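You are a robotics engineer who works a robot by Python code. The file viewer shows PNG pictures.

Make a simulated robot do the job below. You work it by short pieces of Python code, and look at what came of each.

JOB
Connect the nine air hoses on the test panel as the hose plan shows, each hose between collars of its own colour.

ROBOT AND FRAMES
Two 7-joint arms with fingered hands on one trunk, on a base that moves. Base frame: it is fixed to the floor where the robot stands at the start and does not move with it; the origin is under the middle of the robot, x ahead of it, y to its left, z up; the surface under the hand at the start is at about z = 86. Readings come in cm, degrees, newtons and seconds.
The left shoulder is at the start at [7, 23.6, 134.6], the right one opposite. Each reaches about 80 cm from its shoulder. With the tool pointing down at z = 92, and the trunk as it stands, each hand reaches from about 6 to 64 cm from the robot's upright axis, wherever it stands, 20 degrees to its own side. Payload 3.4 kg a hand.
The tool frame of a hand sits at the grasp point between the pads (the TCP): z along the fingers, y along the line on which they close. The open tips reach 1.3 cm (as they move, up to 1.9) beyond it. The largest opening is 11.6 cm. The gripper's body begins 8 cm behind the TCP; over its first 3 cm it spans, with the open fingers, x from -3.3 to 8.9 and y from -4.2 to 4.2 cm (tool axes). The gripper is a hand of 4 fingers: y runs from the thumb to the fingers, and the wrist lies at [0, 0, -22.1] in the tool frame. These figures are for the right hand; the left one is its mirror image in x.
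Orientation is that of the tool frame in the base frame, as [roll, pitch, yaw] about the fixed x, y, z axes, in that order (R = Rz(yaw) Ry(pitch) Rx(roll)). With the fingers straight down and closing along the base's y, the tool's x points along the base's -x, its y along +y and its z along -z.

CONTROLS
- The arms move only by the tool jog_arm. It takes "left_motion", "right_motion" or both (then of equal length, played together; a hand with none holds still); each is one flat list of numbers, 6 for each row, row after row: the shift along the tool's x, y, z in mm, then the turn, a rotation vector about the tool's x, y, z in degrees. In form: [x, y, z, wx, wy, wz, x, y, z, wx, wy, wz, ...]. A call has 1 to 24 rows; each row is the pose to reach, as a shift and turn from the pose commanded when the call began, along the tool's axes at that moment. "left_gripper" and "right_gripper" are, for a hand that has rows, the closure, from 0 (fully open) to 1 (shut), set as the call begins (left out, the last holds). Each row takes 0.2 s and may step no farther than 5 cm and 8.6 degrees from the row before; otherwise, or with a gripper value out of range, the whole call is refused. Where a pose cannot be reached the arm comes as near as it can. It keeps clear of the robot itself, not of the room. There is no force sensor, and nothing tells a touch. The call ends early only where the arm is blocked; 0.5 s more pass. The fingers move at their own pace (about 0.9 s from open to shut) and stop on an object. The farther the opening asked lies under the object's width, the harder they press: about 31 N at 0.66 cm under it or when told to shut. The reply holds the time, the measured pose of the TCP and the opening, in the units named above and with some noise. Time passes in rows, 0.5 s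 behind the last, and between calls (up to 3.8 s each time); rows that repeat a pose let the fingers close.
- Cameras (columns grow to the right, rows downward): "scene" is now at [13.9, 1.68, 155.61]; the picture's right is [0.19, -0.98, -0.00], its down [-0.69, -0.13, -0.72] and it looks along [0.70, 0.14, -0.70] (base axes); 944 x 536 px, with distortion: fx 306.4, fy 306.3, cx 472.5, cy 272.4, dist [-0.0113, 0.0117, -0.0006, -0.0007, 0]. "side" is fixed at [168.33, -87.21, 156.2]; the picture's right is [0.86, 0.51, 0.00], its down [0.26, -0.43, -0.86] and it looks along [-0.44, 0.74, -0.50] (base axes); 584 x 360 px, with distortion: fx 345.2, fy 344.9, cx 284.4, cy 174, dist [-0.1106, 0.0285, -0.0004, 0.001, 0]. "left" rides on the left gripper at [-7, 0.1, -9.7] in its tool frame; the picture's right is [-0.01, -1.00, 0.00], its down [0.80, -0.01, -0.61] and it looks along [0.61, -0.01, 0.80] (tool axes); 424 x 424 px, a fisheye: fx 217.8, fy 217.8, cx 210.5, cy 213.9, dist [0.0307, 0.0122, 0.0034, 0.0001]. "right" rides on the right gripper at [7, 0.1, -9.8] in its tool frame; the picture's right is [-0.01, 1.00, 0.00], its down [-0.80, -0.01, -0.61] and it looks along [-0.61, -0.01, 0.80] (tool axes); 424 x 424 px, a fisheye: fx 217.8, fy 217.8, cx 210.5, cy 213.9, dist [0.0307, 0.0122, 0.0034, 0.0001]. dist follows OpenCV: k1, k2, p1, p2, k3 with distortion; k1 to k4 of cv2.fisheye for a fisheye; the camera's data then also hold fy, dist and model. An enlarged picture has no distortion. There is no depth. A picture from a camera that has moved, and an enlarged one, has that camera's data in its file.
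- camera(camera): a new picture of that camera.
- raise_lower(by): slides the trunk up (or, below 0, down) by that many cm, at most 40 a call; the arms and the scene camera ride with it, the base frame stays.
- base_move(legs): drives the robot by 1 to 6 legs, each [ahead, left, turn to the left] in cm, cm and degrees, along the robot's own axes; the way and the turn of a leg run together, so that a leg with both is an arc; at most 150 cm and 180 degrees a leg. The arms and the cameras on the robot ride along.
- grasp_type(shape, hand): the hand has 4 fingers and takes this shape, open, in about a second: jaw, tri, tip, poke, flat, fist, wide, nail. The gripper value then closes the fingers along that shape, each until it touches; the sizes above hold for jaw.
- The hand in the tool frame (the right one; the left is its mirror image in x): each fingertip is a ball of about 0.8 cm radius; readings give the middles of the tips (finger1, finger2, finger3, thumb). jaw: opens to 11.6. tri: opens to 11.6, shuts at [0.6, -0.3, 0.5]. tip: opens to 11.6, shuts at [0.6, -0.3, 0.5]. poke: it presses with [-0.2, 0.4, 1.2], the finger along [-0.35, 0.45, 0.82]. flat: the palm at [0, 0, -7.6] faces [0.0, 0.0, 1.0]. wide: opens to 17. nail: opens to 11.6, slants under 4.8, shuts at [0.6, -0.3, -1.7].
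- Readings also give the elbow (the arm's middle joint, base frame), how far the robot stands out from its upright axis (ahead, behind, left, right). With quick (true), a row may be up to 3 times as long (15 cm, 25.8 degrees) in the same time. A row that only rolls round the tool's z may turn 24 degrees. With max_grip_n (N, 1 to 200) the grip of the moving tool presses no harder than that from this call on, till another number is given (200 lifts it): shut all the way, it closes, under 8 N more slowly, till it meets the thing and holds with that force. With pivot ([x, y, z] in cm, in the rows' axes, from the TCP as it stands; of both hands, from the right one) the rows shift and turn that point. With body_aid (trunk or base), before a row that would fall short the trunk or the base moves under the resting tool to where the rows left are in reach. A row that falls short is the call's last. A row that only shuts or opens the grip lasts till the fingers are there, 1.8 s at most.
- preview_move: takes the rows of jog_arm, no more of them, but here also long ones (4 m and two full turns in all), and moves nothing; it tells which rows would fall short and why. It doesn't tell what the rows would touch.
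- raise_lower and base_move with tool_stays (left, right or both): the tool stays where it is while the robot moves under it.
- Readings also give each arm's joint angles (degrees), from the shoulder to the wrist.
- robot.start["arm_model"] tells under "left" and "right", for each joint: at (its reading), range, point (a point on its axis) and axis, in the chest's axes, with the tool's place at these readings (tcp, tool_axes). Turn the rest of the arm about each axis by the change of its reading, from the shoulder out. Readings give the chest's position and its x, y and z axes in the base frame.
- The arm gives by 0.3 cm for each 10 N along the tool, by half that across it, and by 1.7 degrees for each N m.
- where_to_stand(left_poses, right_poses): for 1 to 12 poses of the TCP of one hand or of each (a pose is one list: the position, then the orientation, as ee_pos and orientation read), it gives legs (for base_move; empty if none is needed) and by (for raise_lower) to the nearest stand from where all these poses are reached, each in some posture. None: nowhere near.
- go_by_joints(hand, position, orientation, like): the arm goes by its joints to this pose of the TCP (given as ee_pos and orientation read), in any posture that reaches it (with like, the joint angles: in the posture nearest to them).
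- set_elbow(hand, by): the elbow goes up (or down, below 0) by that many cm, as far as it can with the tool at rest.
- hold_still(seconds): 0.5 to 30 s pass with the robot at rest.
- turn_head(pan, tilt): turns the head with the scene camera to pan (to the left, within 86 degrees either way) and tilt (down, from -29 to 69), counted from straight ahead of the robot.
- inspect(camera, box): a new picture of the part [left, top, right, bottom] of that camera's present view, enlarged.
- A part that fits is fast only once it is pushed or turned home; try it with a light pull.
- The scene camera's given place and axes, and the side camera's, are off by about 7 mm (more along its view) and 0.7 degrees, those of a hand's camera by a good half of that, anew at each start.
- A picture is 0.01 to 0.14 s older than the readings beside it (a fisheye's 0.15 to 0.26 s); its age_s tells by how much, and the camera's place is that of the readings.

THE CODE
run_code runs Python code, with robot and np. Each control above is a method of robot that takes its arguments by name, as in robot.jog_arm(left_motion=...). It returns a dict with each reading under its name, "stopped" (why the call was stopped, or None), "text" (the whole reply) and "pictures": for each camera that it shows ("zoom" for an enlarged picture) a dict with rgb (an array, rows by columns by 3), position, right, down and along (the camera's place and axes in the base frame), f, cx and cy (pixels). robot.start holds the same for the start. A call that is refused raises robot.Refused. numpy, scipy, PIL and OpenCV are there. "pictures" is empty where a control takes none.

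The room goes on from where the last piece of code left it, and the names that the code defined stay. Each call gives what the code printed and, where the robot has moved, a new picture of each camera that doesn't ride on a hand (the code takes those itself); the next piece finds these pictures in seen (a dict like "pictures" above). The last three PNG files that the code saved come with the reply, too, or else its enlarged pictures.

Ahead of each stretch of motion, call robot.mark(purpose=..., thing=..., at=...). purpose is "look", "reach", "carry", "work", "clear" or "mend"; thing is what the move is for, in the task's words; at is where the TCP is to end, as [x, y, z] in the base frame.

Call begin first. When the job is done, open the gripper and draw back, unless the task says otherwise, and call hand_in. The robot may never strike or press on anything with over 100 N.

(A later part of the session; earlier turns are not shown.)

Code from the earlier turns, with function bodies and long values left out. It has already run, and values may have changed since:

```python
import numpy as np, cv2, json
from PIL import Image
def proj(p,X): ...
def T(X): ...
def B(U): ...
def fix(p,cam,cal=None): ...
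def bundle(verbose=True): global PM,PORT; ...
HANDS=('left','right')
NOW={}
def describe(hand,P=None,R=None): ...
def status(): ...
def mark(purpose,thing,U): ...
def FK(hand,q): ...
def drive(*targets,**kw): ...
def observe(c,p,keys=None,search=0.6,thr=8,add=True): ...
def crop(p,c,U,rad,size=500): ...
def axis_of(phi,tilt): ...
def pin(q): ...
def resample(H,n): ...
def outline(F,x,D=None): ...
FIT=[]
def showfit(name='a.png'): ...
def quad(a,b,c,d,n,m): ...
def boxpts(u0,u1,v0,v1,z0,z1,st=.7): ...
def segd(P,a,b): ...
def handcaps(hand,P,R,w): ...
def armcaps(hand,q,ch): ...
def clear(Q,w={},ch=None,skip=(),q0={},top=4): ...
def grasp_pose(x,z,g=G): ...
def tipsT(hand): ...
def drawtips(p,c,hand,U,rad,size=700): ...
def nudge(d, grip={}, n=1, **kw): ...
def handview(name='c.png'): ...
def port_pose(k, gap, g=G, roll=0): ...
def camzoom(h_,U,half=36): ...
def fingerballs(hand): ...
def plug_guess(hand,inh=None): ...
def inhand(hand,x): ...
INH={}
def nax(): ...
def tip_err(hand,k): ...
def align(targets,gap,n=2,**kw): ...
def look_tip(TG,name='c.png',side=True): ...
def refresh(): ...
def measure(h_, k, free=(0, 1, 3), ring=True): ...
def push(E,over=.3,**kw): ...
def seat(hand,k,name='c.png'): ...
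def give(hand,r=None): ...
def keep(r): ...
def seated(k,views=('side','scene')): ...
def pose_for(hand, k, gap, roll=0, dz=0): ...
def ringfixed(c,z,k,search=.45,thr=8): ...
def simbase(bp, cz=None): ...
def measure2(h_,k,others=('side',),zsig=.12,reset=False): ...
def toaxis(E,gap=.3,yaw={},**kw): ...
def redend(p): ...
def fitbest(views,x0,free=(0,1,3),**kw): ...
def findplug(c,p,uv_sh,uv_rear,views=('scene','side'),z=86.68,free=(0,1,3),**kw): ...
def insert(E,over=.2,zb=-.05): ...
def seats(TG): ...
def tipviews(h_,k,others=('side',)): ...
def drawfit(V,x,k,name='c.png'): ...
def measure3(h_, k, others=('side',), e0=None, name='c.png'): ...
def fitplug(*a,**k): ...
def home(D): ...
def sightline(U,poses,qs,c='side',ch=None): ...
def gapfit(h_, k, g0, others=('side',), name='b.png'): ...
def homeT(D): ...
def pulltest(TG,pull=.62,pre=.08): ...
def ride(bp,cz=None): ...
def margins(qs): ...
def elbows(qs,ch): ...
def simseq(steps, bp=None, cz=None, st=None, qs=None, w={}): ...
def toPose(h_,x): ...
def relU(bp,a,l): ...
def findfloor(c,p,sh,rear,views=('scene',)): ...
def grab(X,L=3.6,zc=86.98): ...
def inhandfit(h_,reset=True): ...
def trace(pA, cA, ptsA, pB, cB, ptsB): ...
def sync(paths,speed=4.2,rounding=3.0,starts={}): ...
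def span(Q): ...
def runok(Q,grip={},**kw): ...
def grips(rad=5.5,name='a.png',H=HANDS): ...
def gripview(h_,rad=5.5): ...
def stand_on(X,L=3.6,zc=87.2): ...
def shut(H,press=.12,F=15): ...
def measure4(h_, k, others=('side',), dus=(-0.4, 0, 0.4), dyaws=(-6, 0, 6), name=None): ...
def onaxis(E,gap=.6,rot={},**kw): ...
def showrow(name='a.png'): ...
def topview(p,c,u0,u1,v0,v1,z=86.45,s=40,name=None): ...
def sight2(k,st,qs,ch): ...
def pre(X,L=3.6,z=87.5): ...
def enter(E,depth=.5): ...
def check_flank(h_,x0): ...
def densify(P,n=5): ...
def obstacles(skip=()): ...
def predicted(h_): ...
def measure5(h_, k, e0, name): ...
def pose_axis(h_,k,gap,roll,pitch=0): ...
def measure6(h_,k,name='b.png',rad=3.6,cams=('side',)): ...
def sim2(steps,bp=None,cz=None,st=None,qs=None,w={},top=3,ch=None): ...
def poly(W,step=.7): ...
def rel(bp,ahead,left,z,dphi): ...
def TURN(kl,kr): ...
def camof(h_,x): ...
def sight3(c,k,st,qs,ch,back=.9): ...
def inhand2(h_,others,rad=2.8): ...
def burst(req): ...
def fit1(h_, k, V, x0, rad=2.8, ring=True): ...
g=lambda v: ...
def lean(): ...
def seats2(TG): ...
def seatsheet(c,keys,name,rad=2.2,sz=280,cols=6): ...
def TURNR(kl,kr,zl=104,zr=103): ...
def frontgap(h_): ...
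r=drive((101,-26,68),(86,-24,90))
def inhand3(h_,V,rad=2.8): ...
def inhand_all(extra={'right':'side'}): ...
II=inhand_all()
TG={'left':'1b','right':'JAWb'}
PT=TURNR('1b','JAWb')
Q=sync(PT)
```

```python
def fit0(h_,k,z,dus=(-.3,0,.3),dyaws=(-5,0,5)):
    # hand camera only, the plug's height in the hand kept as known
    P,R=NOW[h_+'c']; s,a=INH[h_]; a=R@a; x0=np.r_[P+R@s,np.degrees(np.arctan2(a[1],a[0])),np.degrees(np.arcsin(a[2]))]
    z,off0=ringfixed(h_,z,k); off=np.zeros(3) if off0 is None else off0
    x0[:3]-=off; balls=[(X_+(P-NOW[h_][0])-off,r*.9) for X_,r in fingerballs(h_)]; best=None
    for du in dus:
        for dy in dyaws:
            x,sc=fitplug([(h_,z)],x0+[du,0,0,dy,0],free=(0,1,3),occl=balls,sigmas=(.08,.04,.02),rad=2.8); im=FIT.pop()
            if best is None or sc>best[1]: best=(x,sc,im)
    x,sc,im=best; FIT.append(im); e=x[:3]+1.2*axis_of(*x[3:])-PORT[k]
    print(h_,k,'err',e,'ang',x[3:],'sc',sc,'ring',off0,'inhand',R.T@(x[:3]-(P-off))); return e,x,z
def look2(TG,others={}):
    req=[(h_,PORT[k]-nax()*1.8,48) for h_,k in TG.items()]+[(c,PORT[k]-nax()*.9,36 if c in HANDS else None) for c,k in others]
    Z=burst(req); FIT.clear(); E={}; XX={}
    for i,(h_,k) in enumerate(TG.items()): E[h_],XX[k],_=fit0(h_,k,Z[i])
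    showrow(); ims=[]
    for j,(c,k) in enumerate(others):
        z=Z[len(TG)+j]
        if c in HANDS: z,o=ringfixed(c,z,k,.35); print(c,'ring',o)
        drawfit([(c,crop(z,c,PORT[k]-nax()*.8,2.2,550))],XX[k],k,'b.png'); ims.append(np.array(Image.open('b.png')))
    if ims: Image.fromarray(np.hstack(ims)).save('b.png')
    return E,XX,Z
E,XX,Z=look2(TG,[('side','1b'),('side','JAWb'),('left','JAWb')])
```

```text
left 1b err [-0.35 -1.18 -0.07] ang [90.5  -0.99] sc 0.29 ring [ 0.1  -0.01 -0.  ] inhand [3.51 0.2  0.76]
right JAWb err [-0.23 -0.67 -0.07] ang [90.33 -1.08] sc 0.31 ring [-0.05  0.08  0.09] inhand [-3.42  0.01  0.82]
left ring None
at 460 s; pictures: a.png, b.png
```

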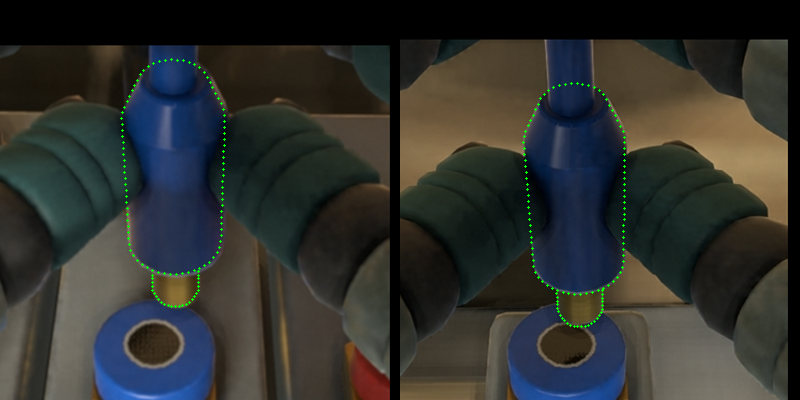

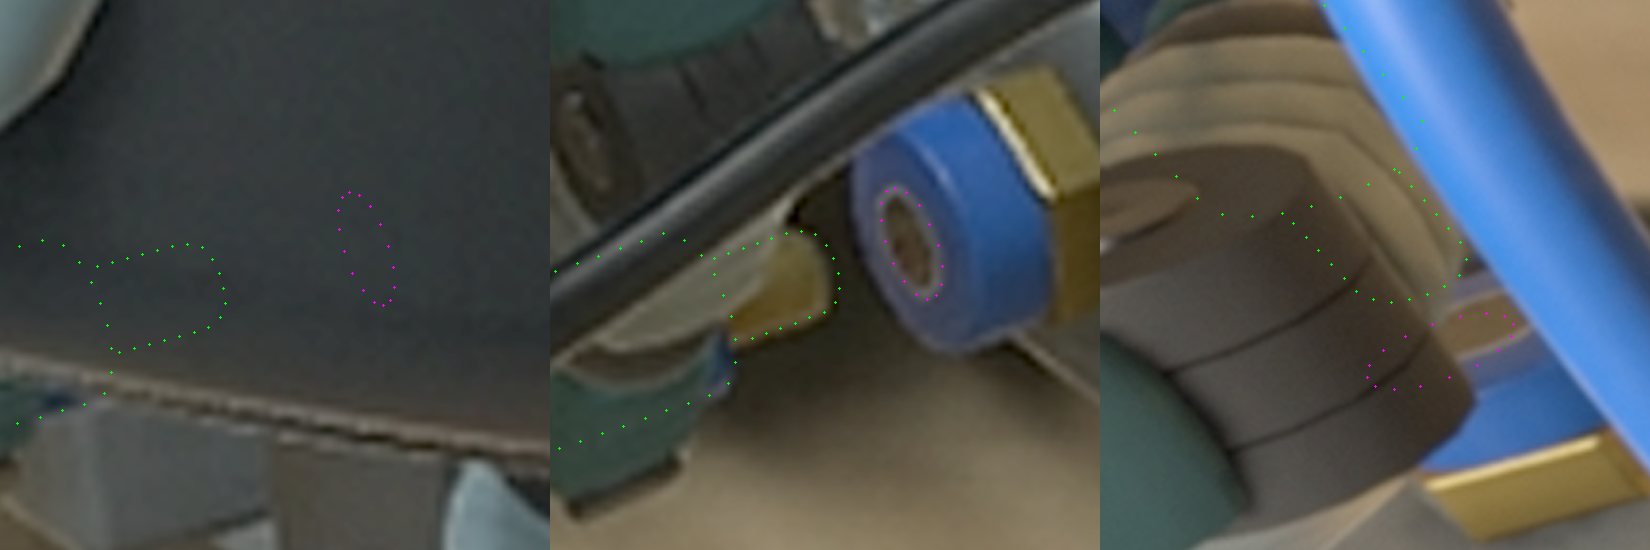

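```python
E['right']=np.array([-.23,-.72,-.08])
mark('work','blue hose plugs into valve 1 and JAW',NOW['right'][0]+np.array([.23,1.8,.08]))
onaxis(E,.5)
```

```text
at 461 s; pictures: scene, side
```

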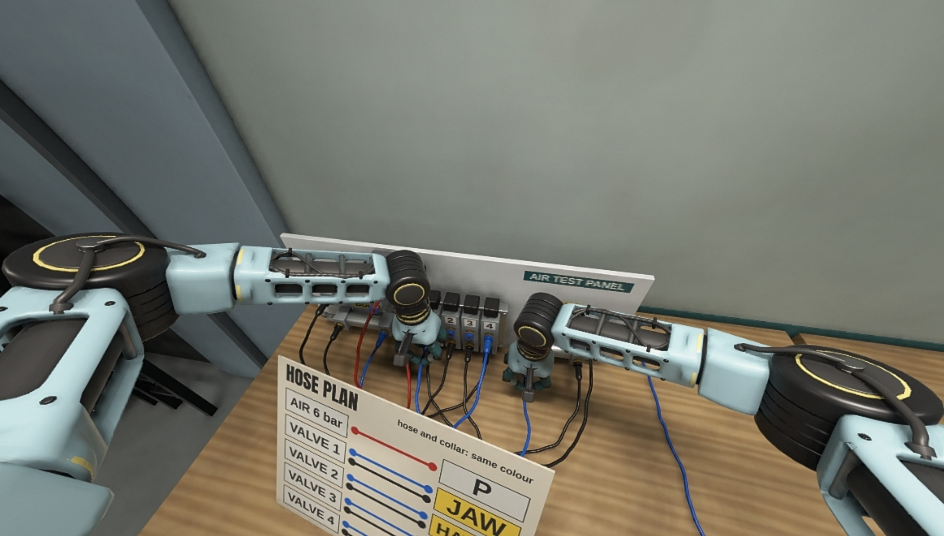

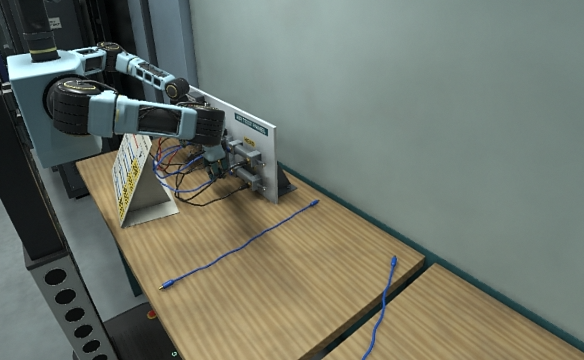

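```python
E,XX,Z=look2(TG,[('side','1b'),('side','JAWb')])
```

```text
left 1b err [-0.09 -0.58 -0.12] ang [89.9  -0.93] sc 0.31 ring [0.12 0.03 0.04] inhand [3.52 0.16 0.77]
right JAWb err [ 0.   -0.52  0.02] ang [90.43 -1.1 ] sc 0.32 ring [0.03 0.05 0.06] inhand [-3.4   0.01  0.81]
at 461 s; pictures: a.png, b.png
```

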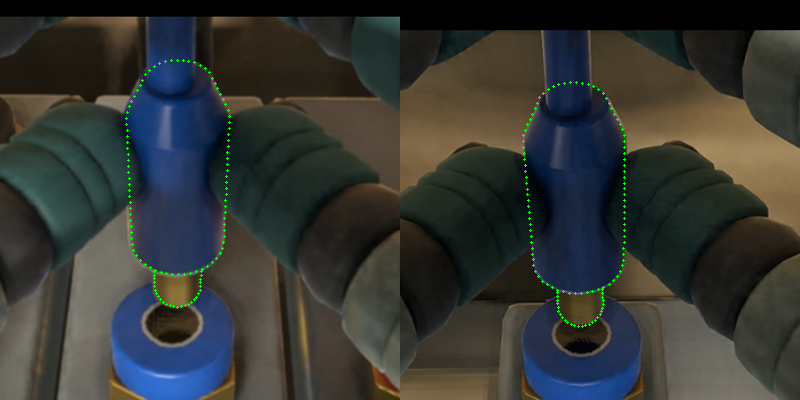

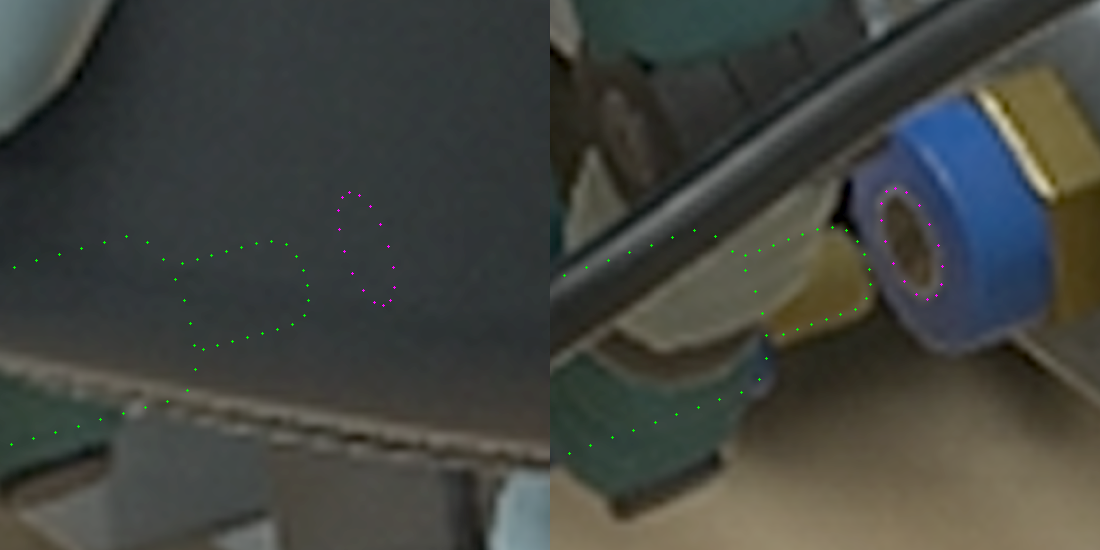

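```python
E={'left':np.array([-.09,-.6,-.08]),'right':np.array([0,-.48,-.05])}
enter(E,.6); print('lean',lean())
```

```text
left moved [0.22 0.56 0.11] asked [0.09 1.2  0.08] [[-1.92, 0.93, 0.3], [1.92, 1.15, 0.42], [1.98, -1.22, 0.4], [-1.8, -0.73, 0.39]]
right moved [-0.13  0.69  0.24] asked [-0.    1.08  0.05] [[1.94, 0.72, 0.17], [-1.94, 1.25, 0.35], [-1.91, -1.06, 0.38], [1.88, -1.0, 0.35]]
chest [ 85.38 -23.88 132.73]
lean 3.0
at 462 s; pictures: scene, side
```

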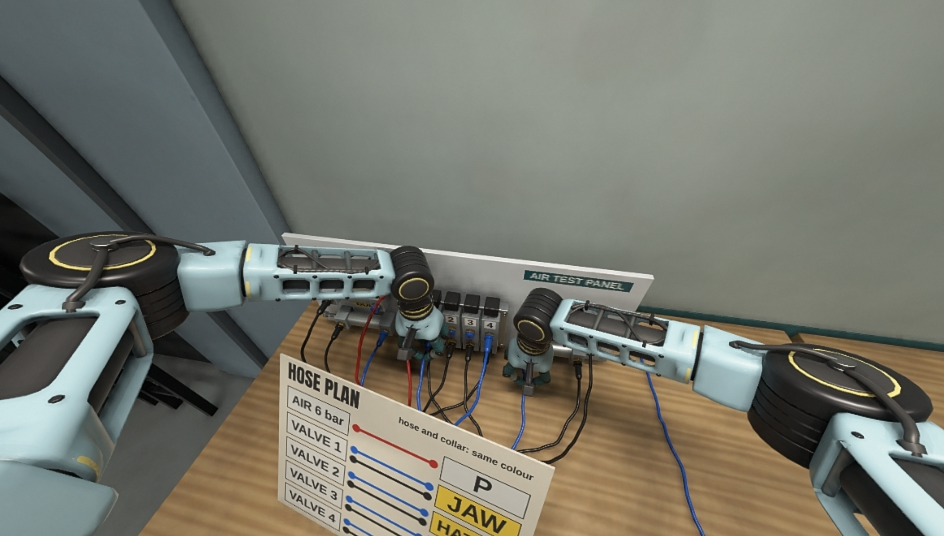

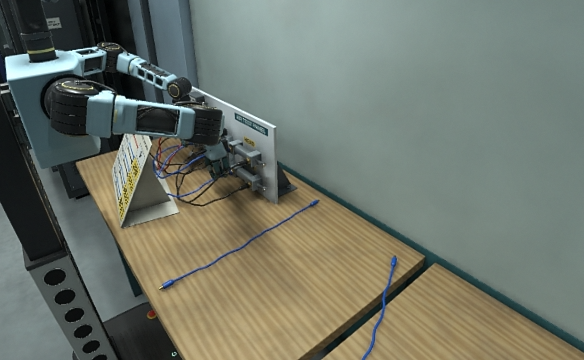

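```python
seats2(TG)
```

```text
at 462 s; pictures: c.png
```

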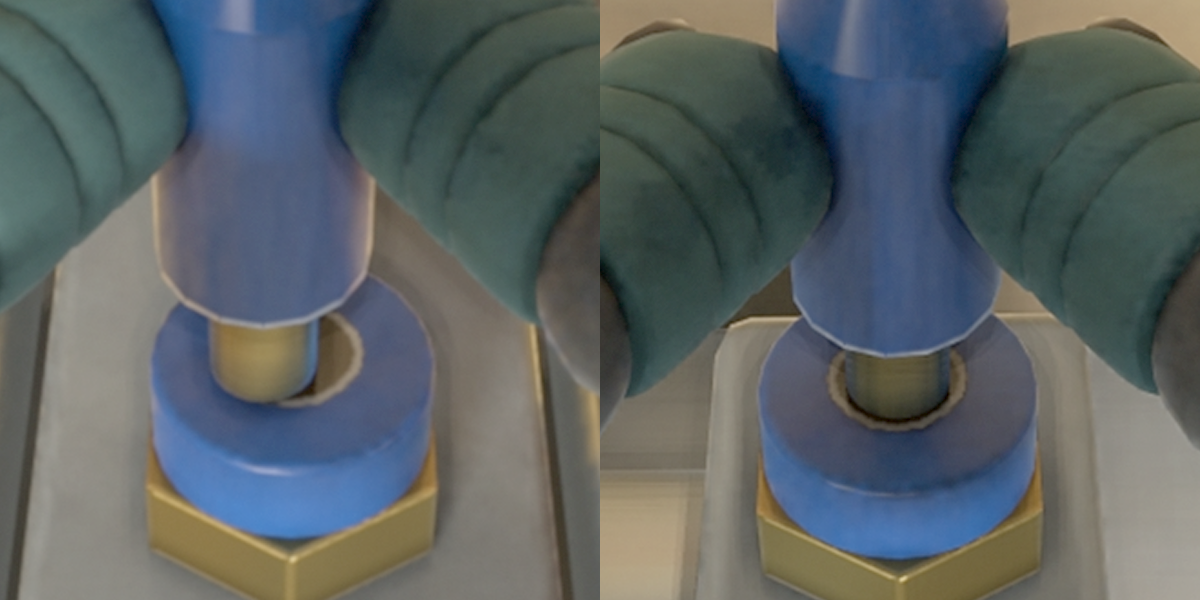

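```python
mark('mend','blue hose plug at valve 1',NOW['left'][0]+np.array([-.15,-.25,-.2]))
P0={h_:NOW[h_][0].copy() for h_ in HANDS}
nudge({'left':[[0,-.5,0],[-.04,-.85,-.1],[-.08,-.9,-.2]],'right':[[0,0,0]]*3})
print({h_:NOW[h_][0]-P0[h_] for h_ in HANDS},'lean',lean())
```

```text
{'left': array([-0.16, -0.24, -0.25]), 'right': array([ 0.  ,  0.28, -0.13])} lean 0.5
at 463 s; pictures: scene, side
```

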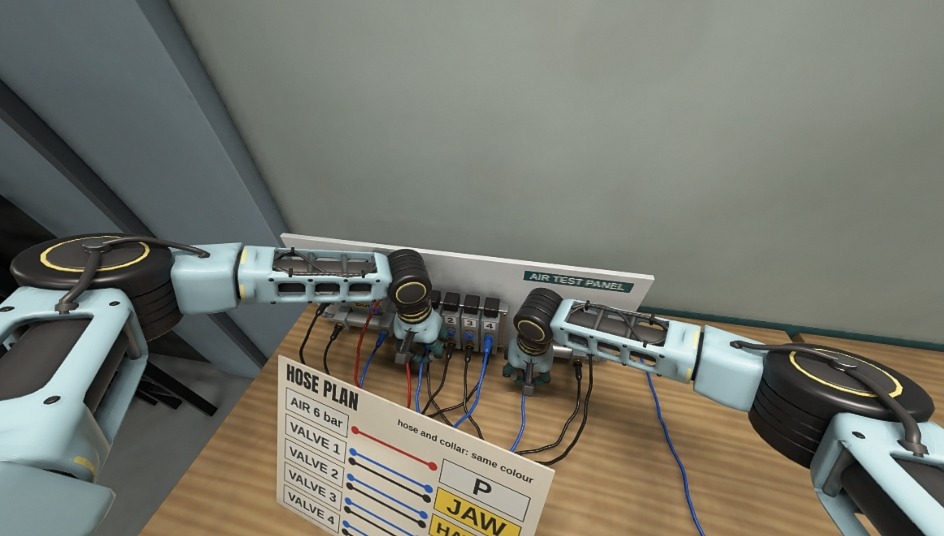

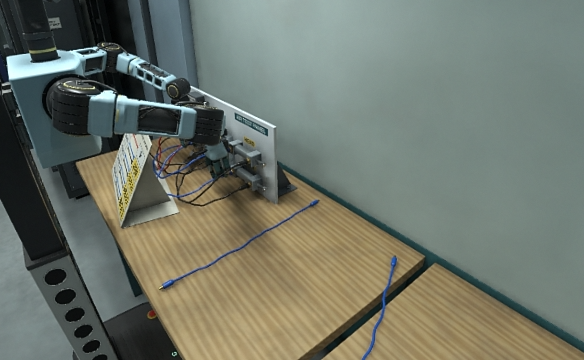

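```python
INH['left']=(np.array([3.4,.16,.6]),INH['left'][1])
seats2(TG); E,XX,Z=look2({'left':'1b'})
```

```text
left 1b err [ 0.1  -0.24  0.12] ang [90.17 -0.94] sc 0.35 ring [-0.07 -0.13 -0.16] inhand [3.35 0.16 0.6 ]
at 463 s; pictures: c.png, a.png
```

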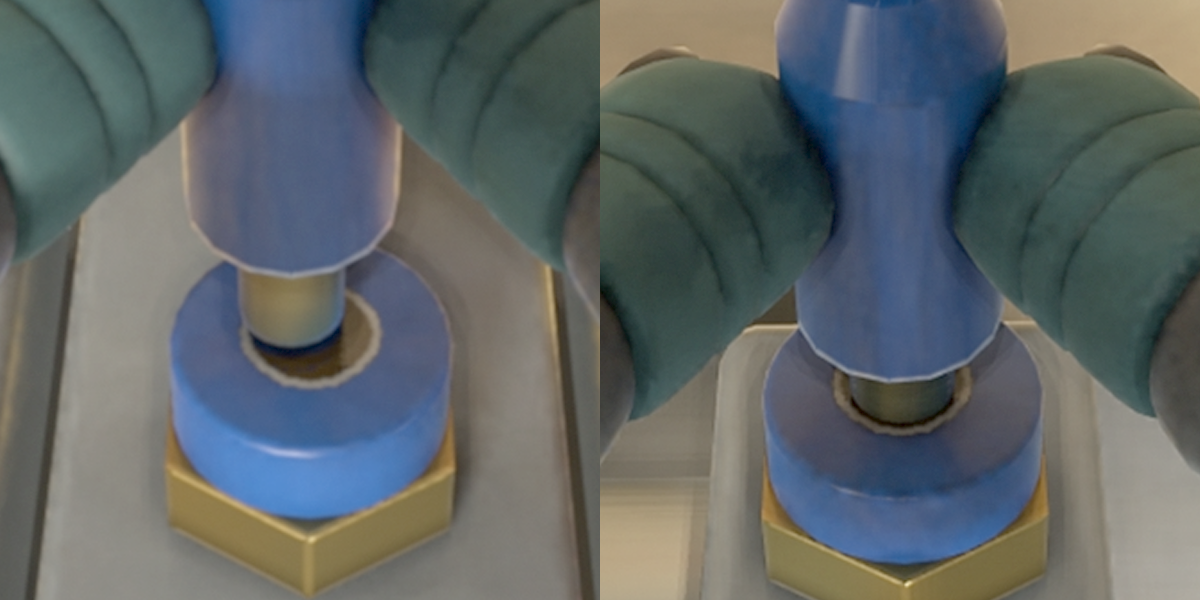

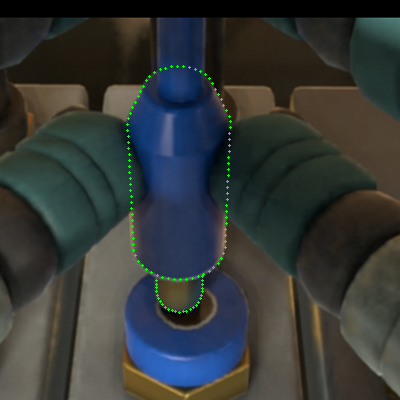

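```python
mark('work','blue hose plugs into valve 1 and JAW',NOW['left'][0]+np.array([-.12,1.3,-.08]))
P0={h_:NOW[h_][0].copy() for h_ in HANDS}
nudge({'left':[[-.12,0,-.08],[-.13,.15,-.08],[-.13,.45,-.08],[-.13,.8,-.08]],'right':[[0,0,0],[0,0,0],[0,.05,0],[0,.15,0]]})
print({h_:NOW[h_][0]-P0[h_] for h_ in HANDS},'lean',lean(),frontgap('left'),frontgap('right'))
```

```text
{'left': array([-0.07,  0.27,  0.08]), 'right': array([ 0.02, -0.01,  0.04])} lean 3.1 2.37 2.31
at 464 s; pictures: scene, side
```

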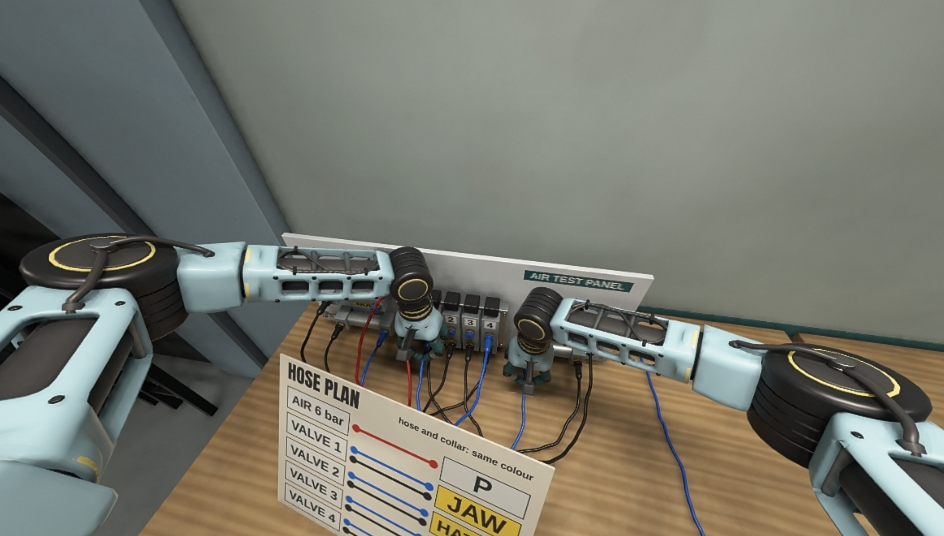

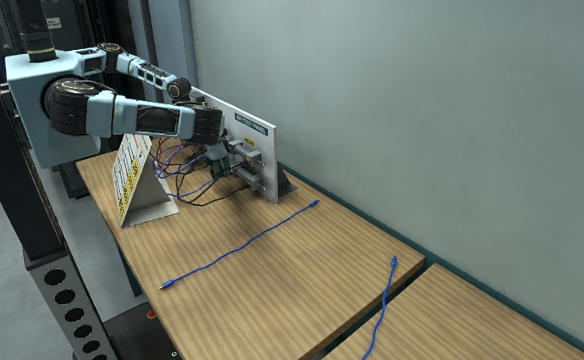

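```python
seats2(TG)
```

```text
at 464 s; pictures: c.png
```

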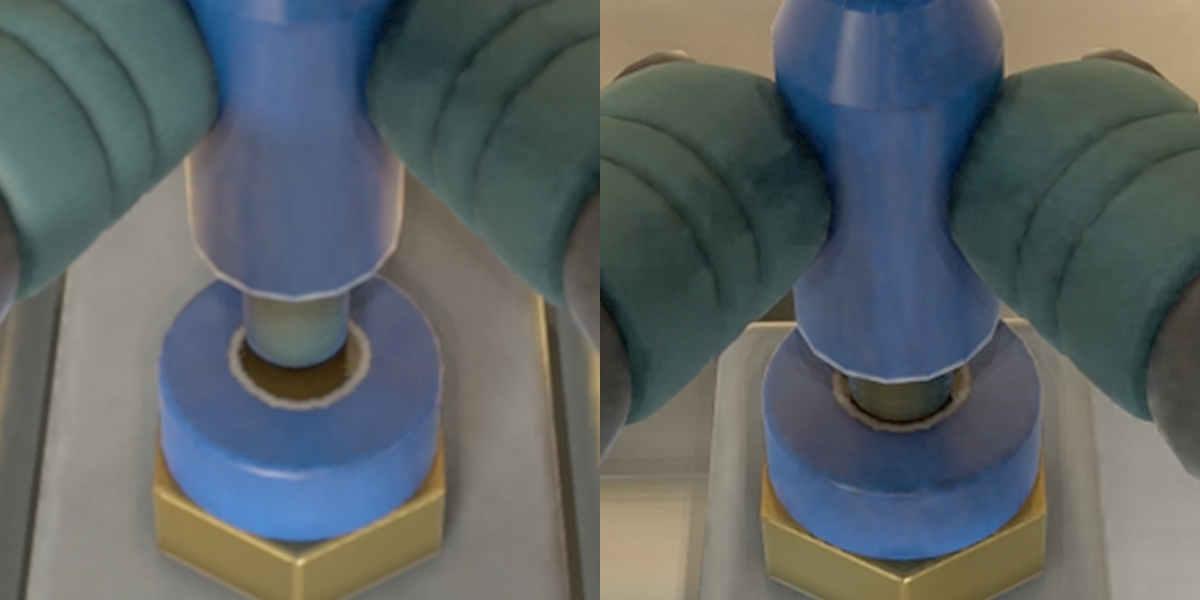

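```python
mark('mend','blue hose plug at valve 1',NOW['left'][0]+np.array([0,-.2,.15]))
P0={h_:NOW[h_][0].copy() for h_ in HANDS}
nudge({'left':[[0,-.45,0],[0,-.7,.08],[0,-.72,.17]],'right':[[0,0,0]]*3})
print({h_:NOW[h_][0]-P0[h_] for h_ in HANDS},'lean',lean(),describe('left'))
```

```text
{'left': array([ 0.04, -0.26,  0.18]), 'right': array([-0.02,  0.19, -0.07])} lean 0.6000000000000001 [68.1  22.72 98.56 89.9   1.95 -0.1 ]
at 465 s; pictures: scene, side
```

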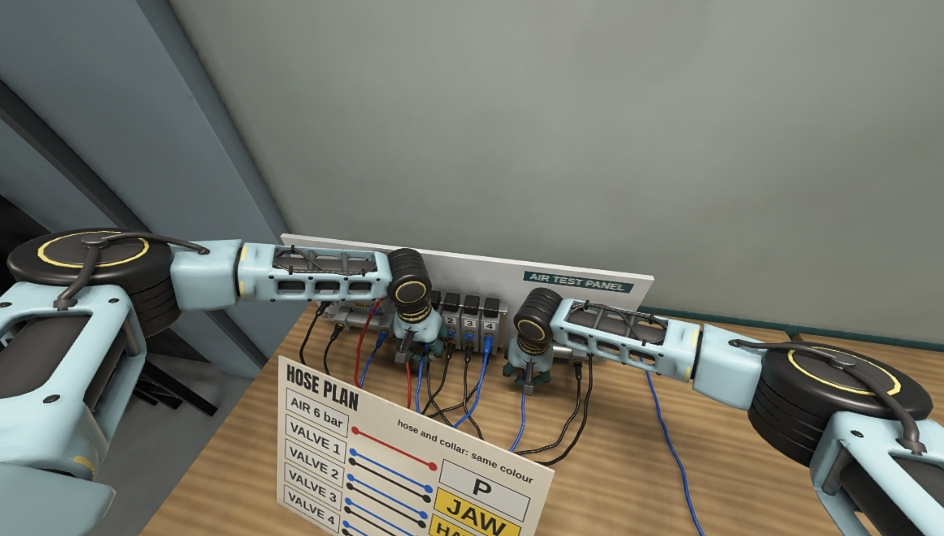

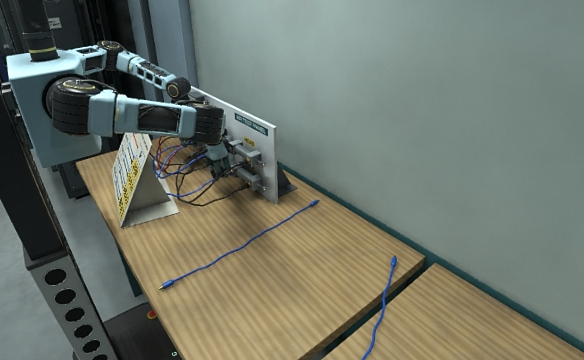

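```python
INH['left']=(np.array([3.5,.16,.76]),INH['left'][1])
seats2(TG); E,XX,Z=look2({'left':'1b'},[('side','1b'),('right','1b')])
```

```text
left 1b err [ 0.02 -0.13  0.08] ang [90.05 -0.94] sc 0.32 ring [ 0.07 -0.02 -0.03] inhand [3.49 0.16 0.76]
right ring None
at 465 s; pictures: c.png, a.png, b.png
```

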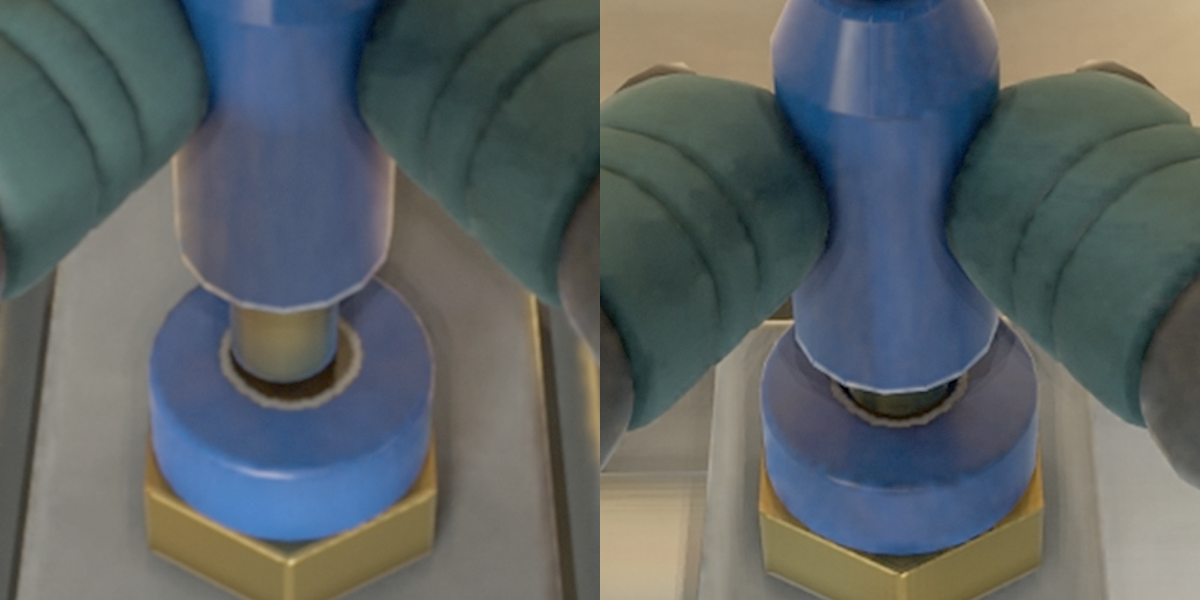

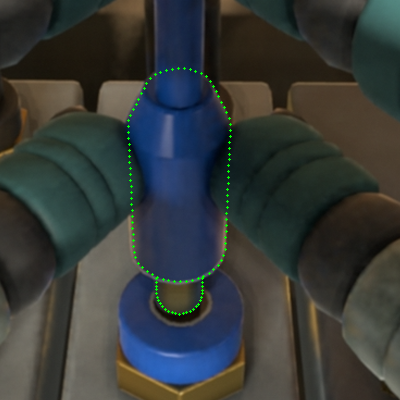

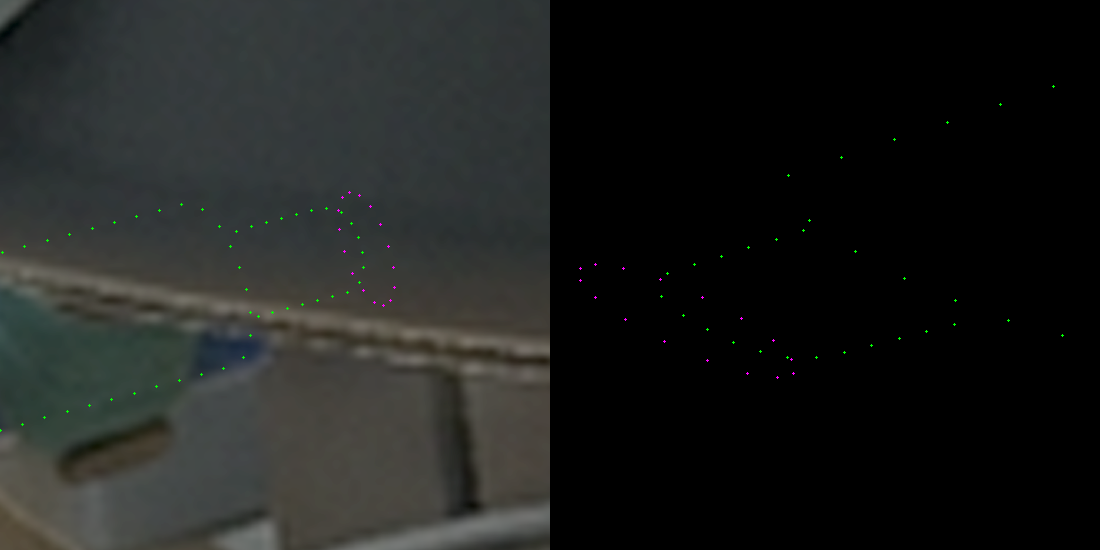

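```python
mark('work','blue hose plugs into valve 1 and JAW',NOW['left'][0]+np.array([0,1.3,0]))
P0={h_:NOW[h_][0].copy() for h_ in HANDS}
nudge({'left':[[-.04,.15,0],[-.06,.45,0],[-.07,.8,0]],'right':[[0,0,0],[0,.05,0],[0,.1,0]]})
print({h_:NOW[h_][0]-P0[h_] for h_ in HANDS},'lean',lean(),frontgap('left'),frontgap('right'))
```

```text
{'left': array([-0.2 ,  0.53, -0.05]), 'right': array([ 0.02, -0.  ,  0.02])} lean 1.4 2.2199999999999998 2.31
at 466 s; pictures: scene, side
```

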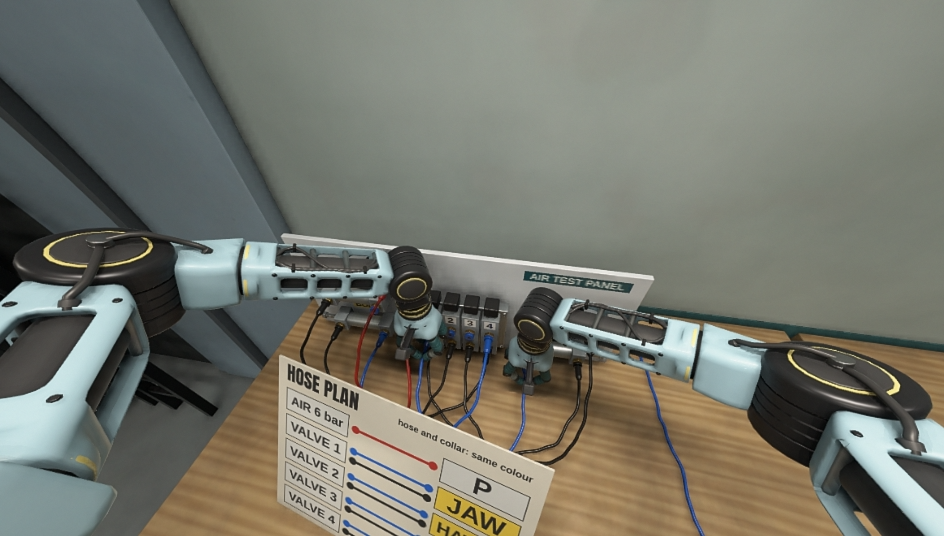

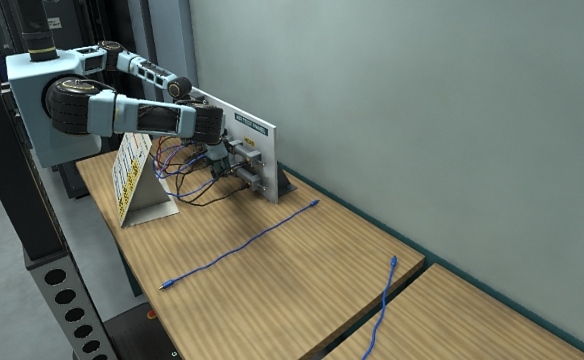

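```python
seats2(TG)
```

```text
at 466 s; pictures: c.png
```

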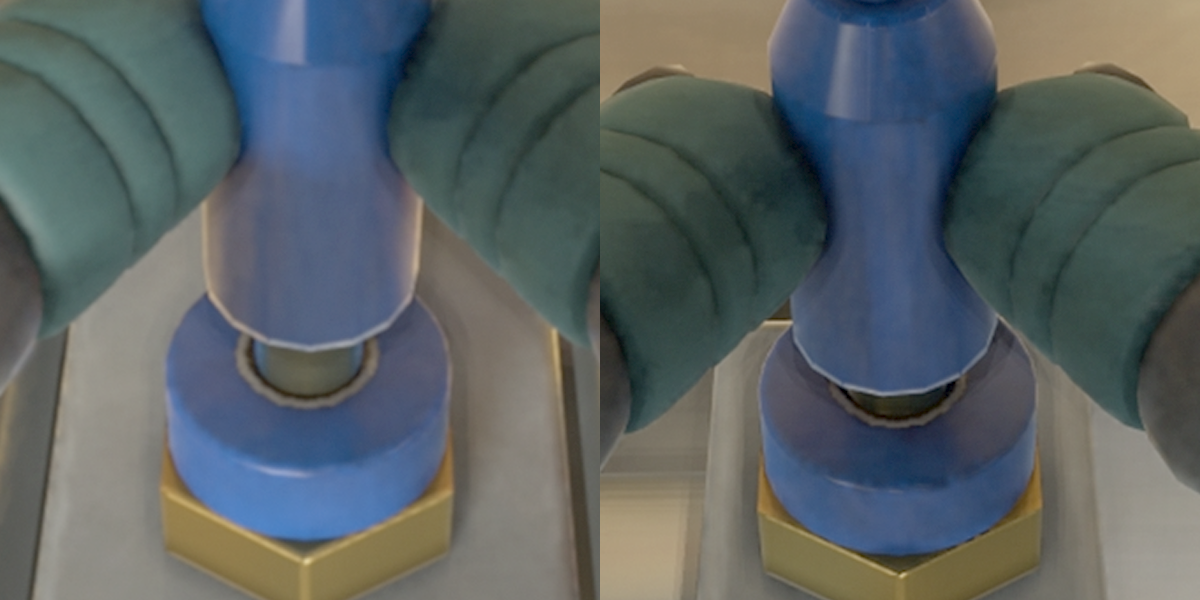

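```python
homeT({'left':[0,1.45,0],'right':[0,1.2,0]}); print('lean',lean(),frontgap('left'),frontgap('right'))
```

```text
left moved [0.11 0.95 0.06] asked [0, 1.45, 0] [[-1.92, 0.93, 0.3], [1.92, 1.15, 0.42], [1.87, -1.07, 0.39], [-1.8, -0.73, 0.39]] 0.7
right moved [0.05 0.69 0.1 ] asked [0, 1.2, 0] [[1.93, 0.85, 0.36], [-1.94, 1.25, 0.35], [-1.91, -1.06, 0.38], [1.88, -1.0, 0.35]] 0.91
chest [-0.08 -0.5  -0.01]
lean 5.1 2.2199999999999998 2.31
at 467 s; pictures: scene, side
```

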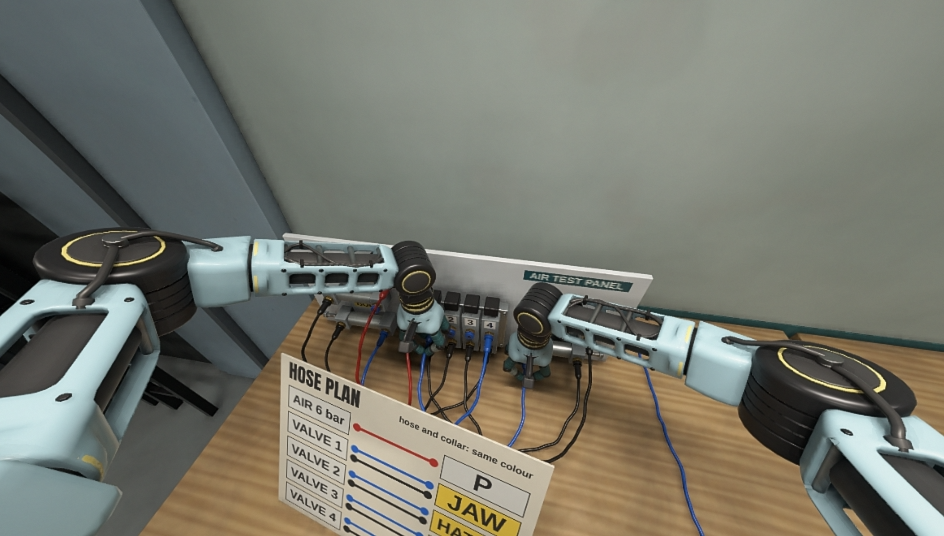

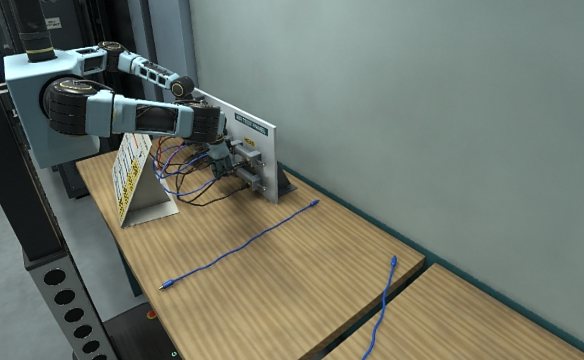

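```python
seats2(TG); status()
```

```text
left [68.02 24.2  98.57 89.82  1.5  -0.02] w 0.7 elb [ 45.84   5.57 131.5 ] q [88.8, 41.5, -110.2, 96.5, 85.4, -68.5, -33.4]
right [89.43 25.08 92.86 89.08  3.64 -0.29] w 0.91 elb [114.05   8.68 124.69] q [72.8, 15.1, -99.6, 75.8, 73.2, -71.4, -24.3]
base [ 85.12 -23.89  89.5 ] chest z 132.92 t 467.4
at 467 s; pictures: c.png
```

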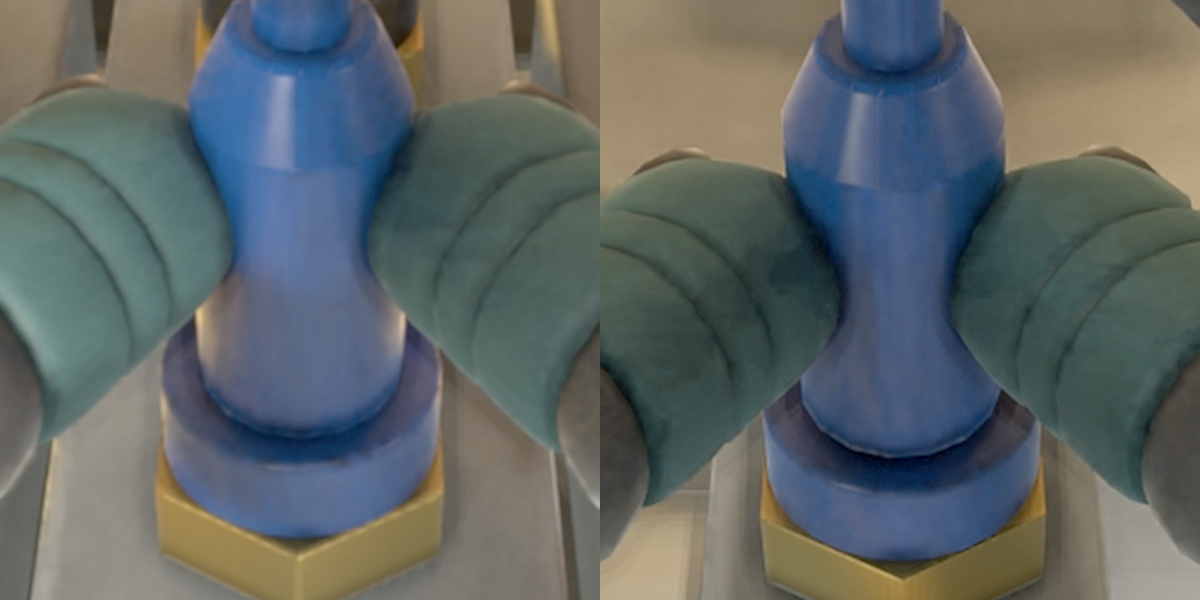

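```python
mark('work','light pull on blue hose plugs in valve 1 and JAW',NOW['right'][0])
P0={h_:NOW[h_][0].copy() for h_ in HANDS}
nudge({h_:[[0,-.35,0],[0,-.75,0],[0,-1.02,0]] for h_ in HANDS})
print({h_:NOW[h_][0]-P0[h_] for h_ in HANDS},'lean',lean(),frontgap('left'),frontgap('right'))
```

```text
{'left': array([-0.  , -0.15, -0.06]), 'right': array([ 0.07, -0.12, -0.08])} lean -0.10000000000000009 2.2199999999999998 2.31
at 468 s; pictures: scene, side
```

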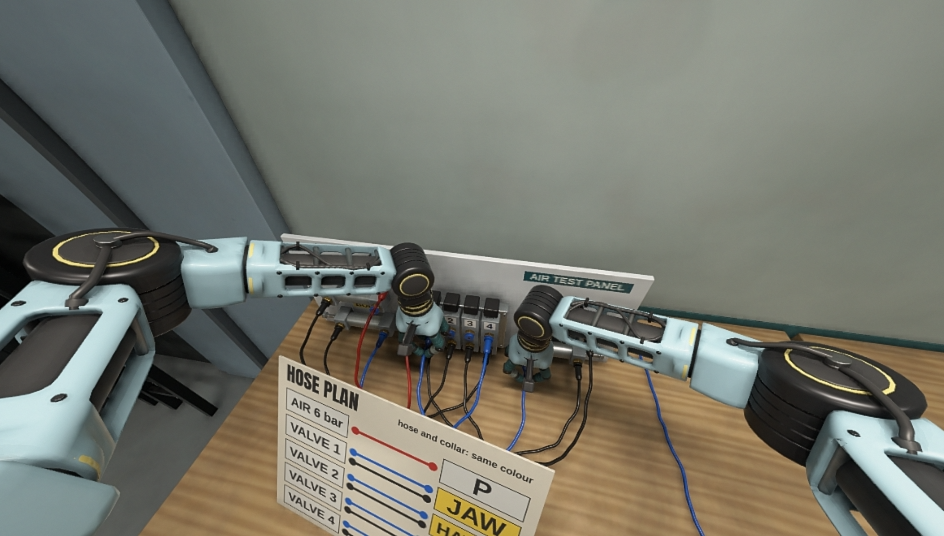

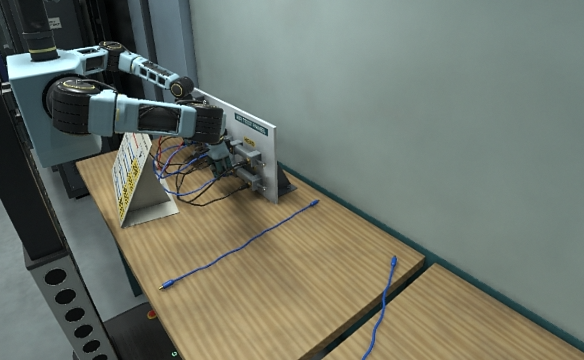

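```python
seats2(TG); seatsheet('right',['JAWk','HEADk','4b','4k'],'a.png',rad=2.0,sz=400,cols=4)
```

```text
at 468 s; pictures: c.png, a.png
```

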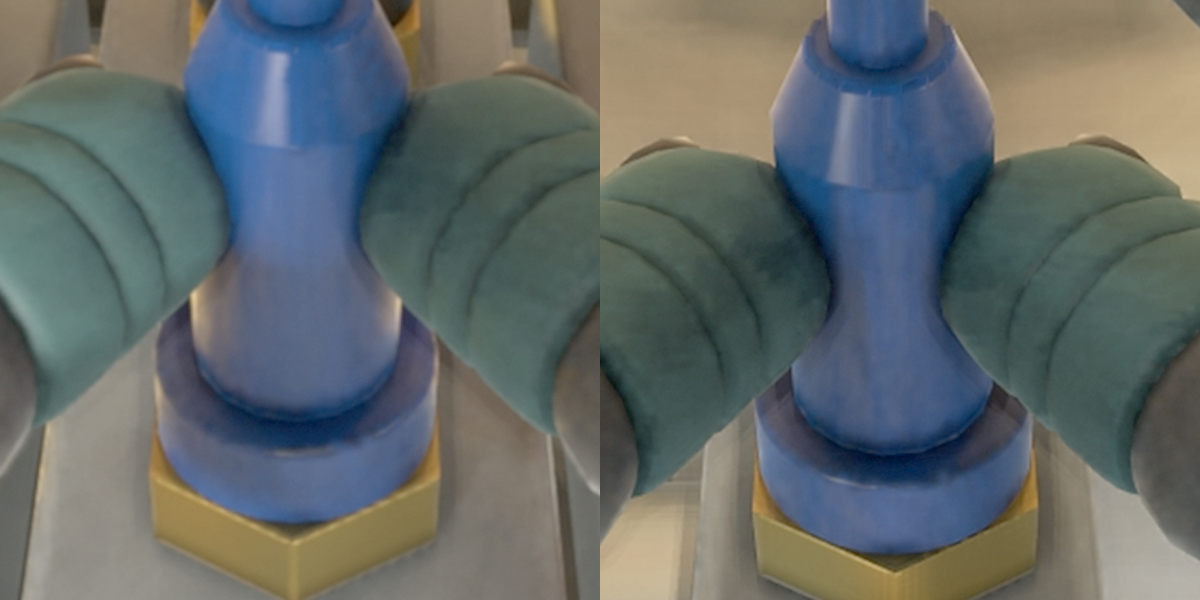

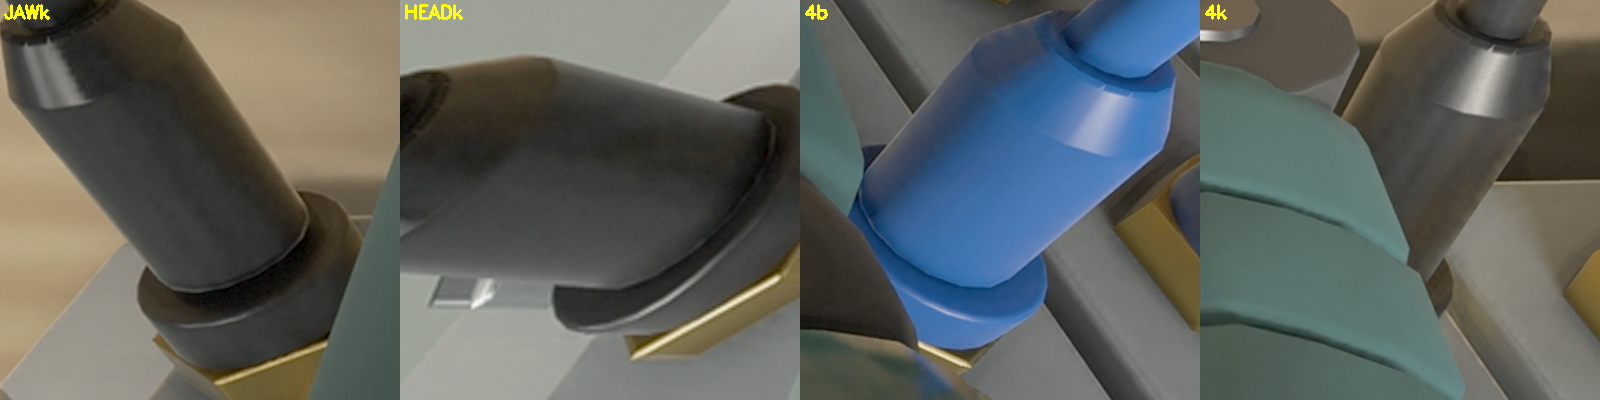

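```python
P0={h_:NOW[h_][0].copy() for h_ in HANDS}
nudge({h_:[[0,-.3,0]] for h_ in HANDS})
print({h_:NOW[h_][0]-P0[h_] for h_ in HANDS},'lean',lean(),frontgap('left'),frontgap('right'))
```

```text
{'left': array([ 0.03,  0.01, -0.11]), 'right': array([-0.13, -0.05, -0.07])} lean -2.5999999999999996 2.2199999999999998 2.31
at 469 s; pictures: scene, side
```

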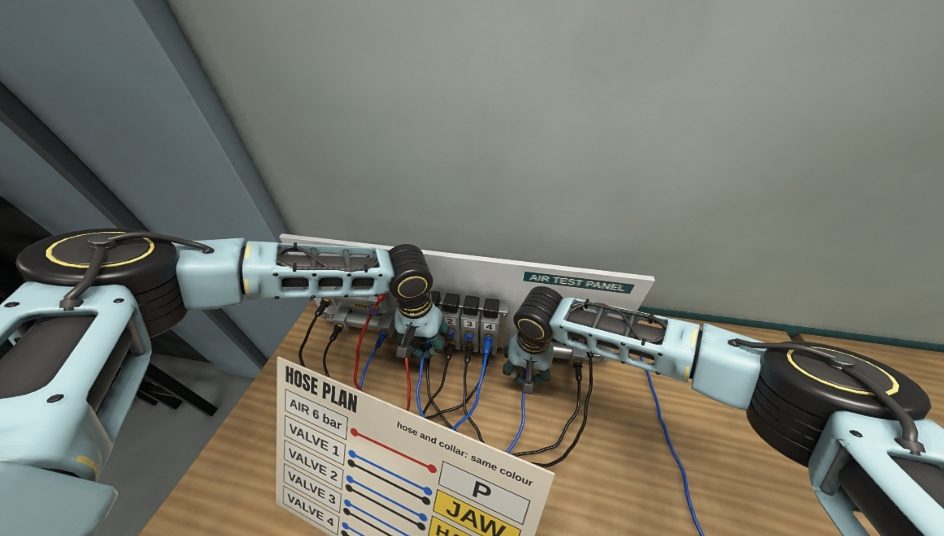

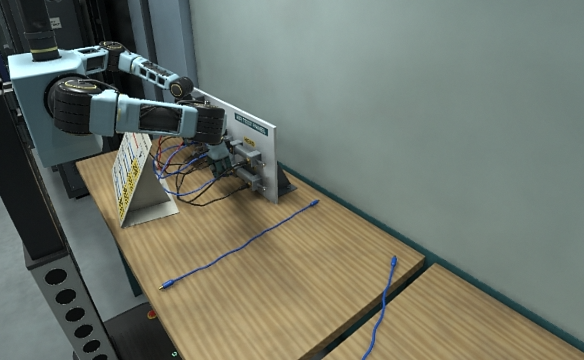

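```python
seats2(TG)
def lookat(z,c,U,rad,sz):
    # rectified view whose axis points at U
    q=fix(z,c); o=T(q['position']); d=U-o; L=np.linalg.norm(d); d/=L; up=nax()-d*(nax()@d); up/=np.linalg.norm(up); rt=np.cross(d,up)
    s=(np.arange(sz)-sz/2)*2*rad/sz; a,b=np.meshgrid(s,s); X_=U+a.reshape(-1,1)*rt-b.reshape(-1,1)*up
    uv=np.array(proj(q,B(X_))).reshape(sz,sz,2).astype(np.float32); im=cv2.remap(z['rgb'],uv[...,0],uv[...,1],cv2.INTER_CUBIC)
    return im,np.degrees(np.arccos(d@nax()))
def gapsheet(req,name,rad=1.6,sz=480):
    Z=burst([(c,PORT[k]-nax()*.3,36 if c in HANDS else None) for c,k in req]); ims=[]
    for (c,k),z in zip(req,Z):
        im,ang_=lookat(z,c,PORT[k],rad,sz); im=np.ascontiguousarray(g({'rgb':im})); s=sz/2/rad
        cv2.putText(im,'%s %s flush %.0f, %.0f/mm'%(k,c,.33*np.cos(np.radians(ang_))*s,np.sin(np.radians(ang_))*s/10),(4,18),0,.55,(255,255,0),1); ims.append(im)
    rows=[np.hstack(ims[i:i+3]+[np.zeros_like(ims[0])]*(3-len(ims[i:i+3]))) for i in range(0,len(ims),3)]
    Image.fromarray(np.vstack(rows)).save(name)
gapsheet([('right','JAWk'),('right','4b'),('right','JAWb'),('side','JAWk'),('side','HEADk'),('scene','JAWk')],'a.png')
```

```text
at 469 s; pictures: c.png, a.png
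```

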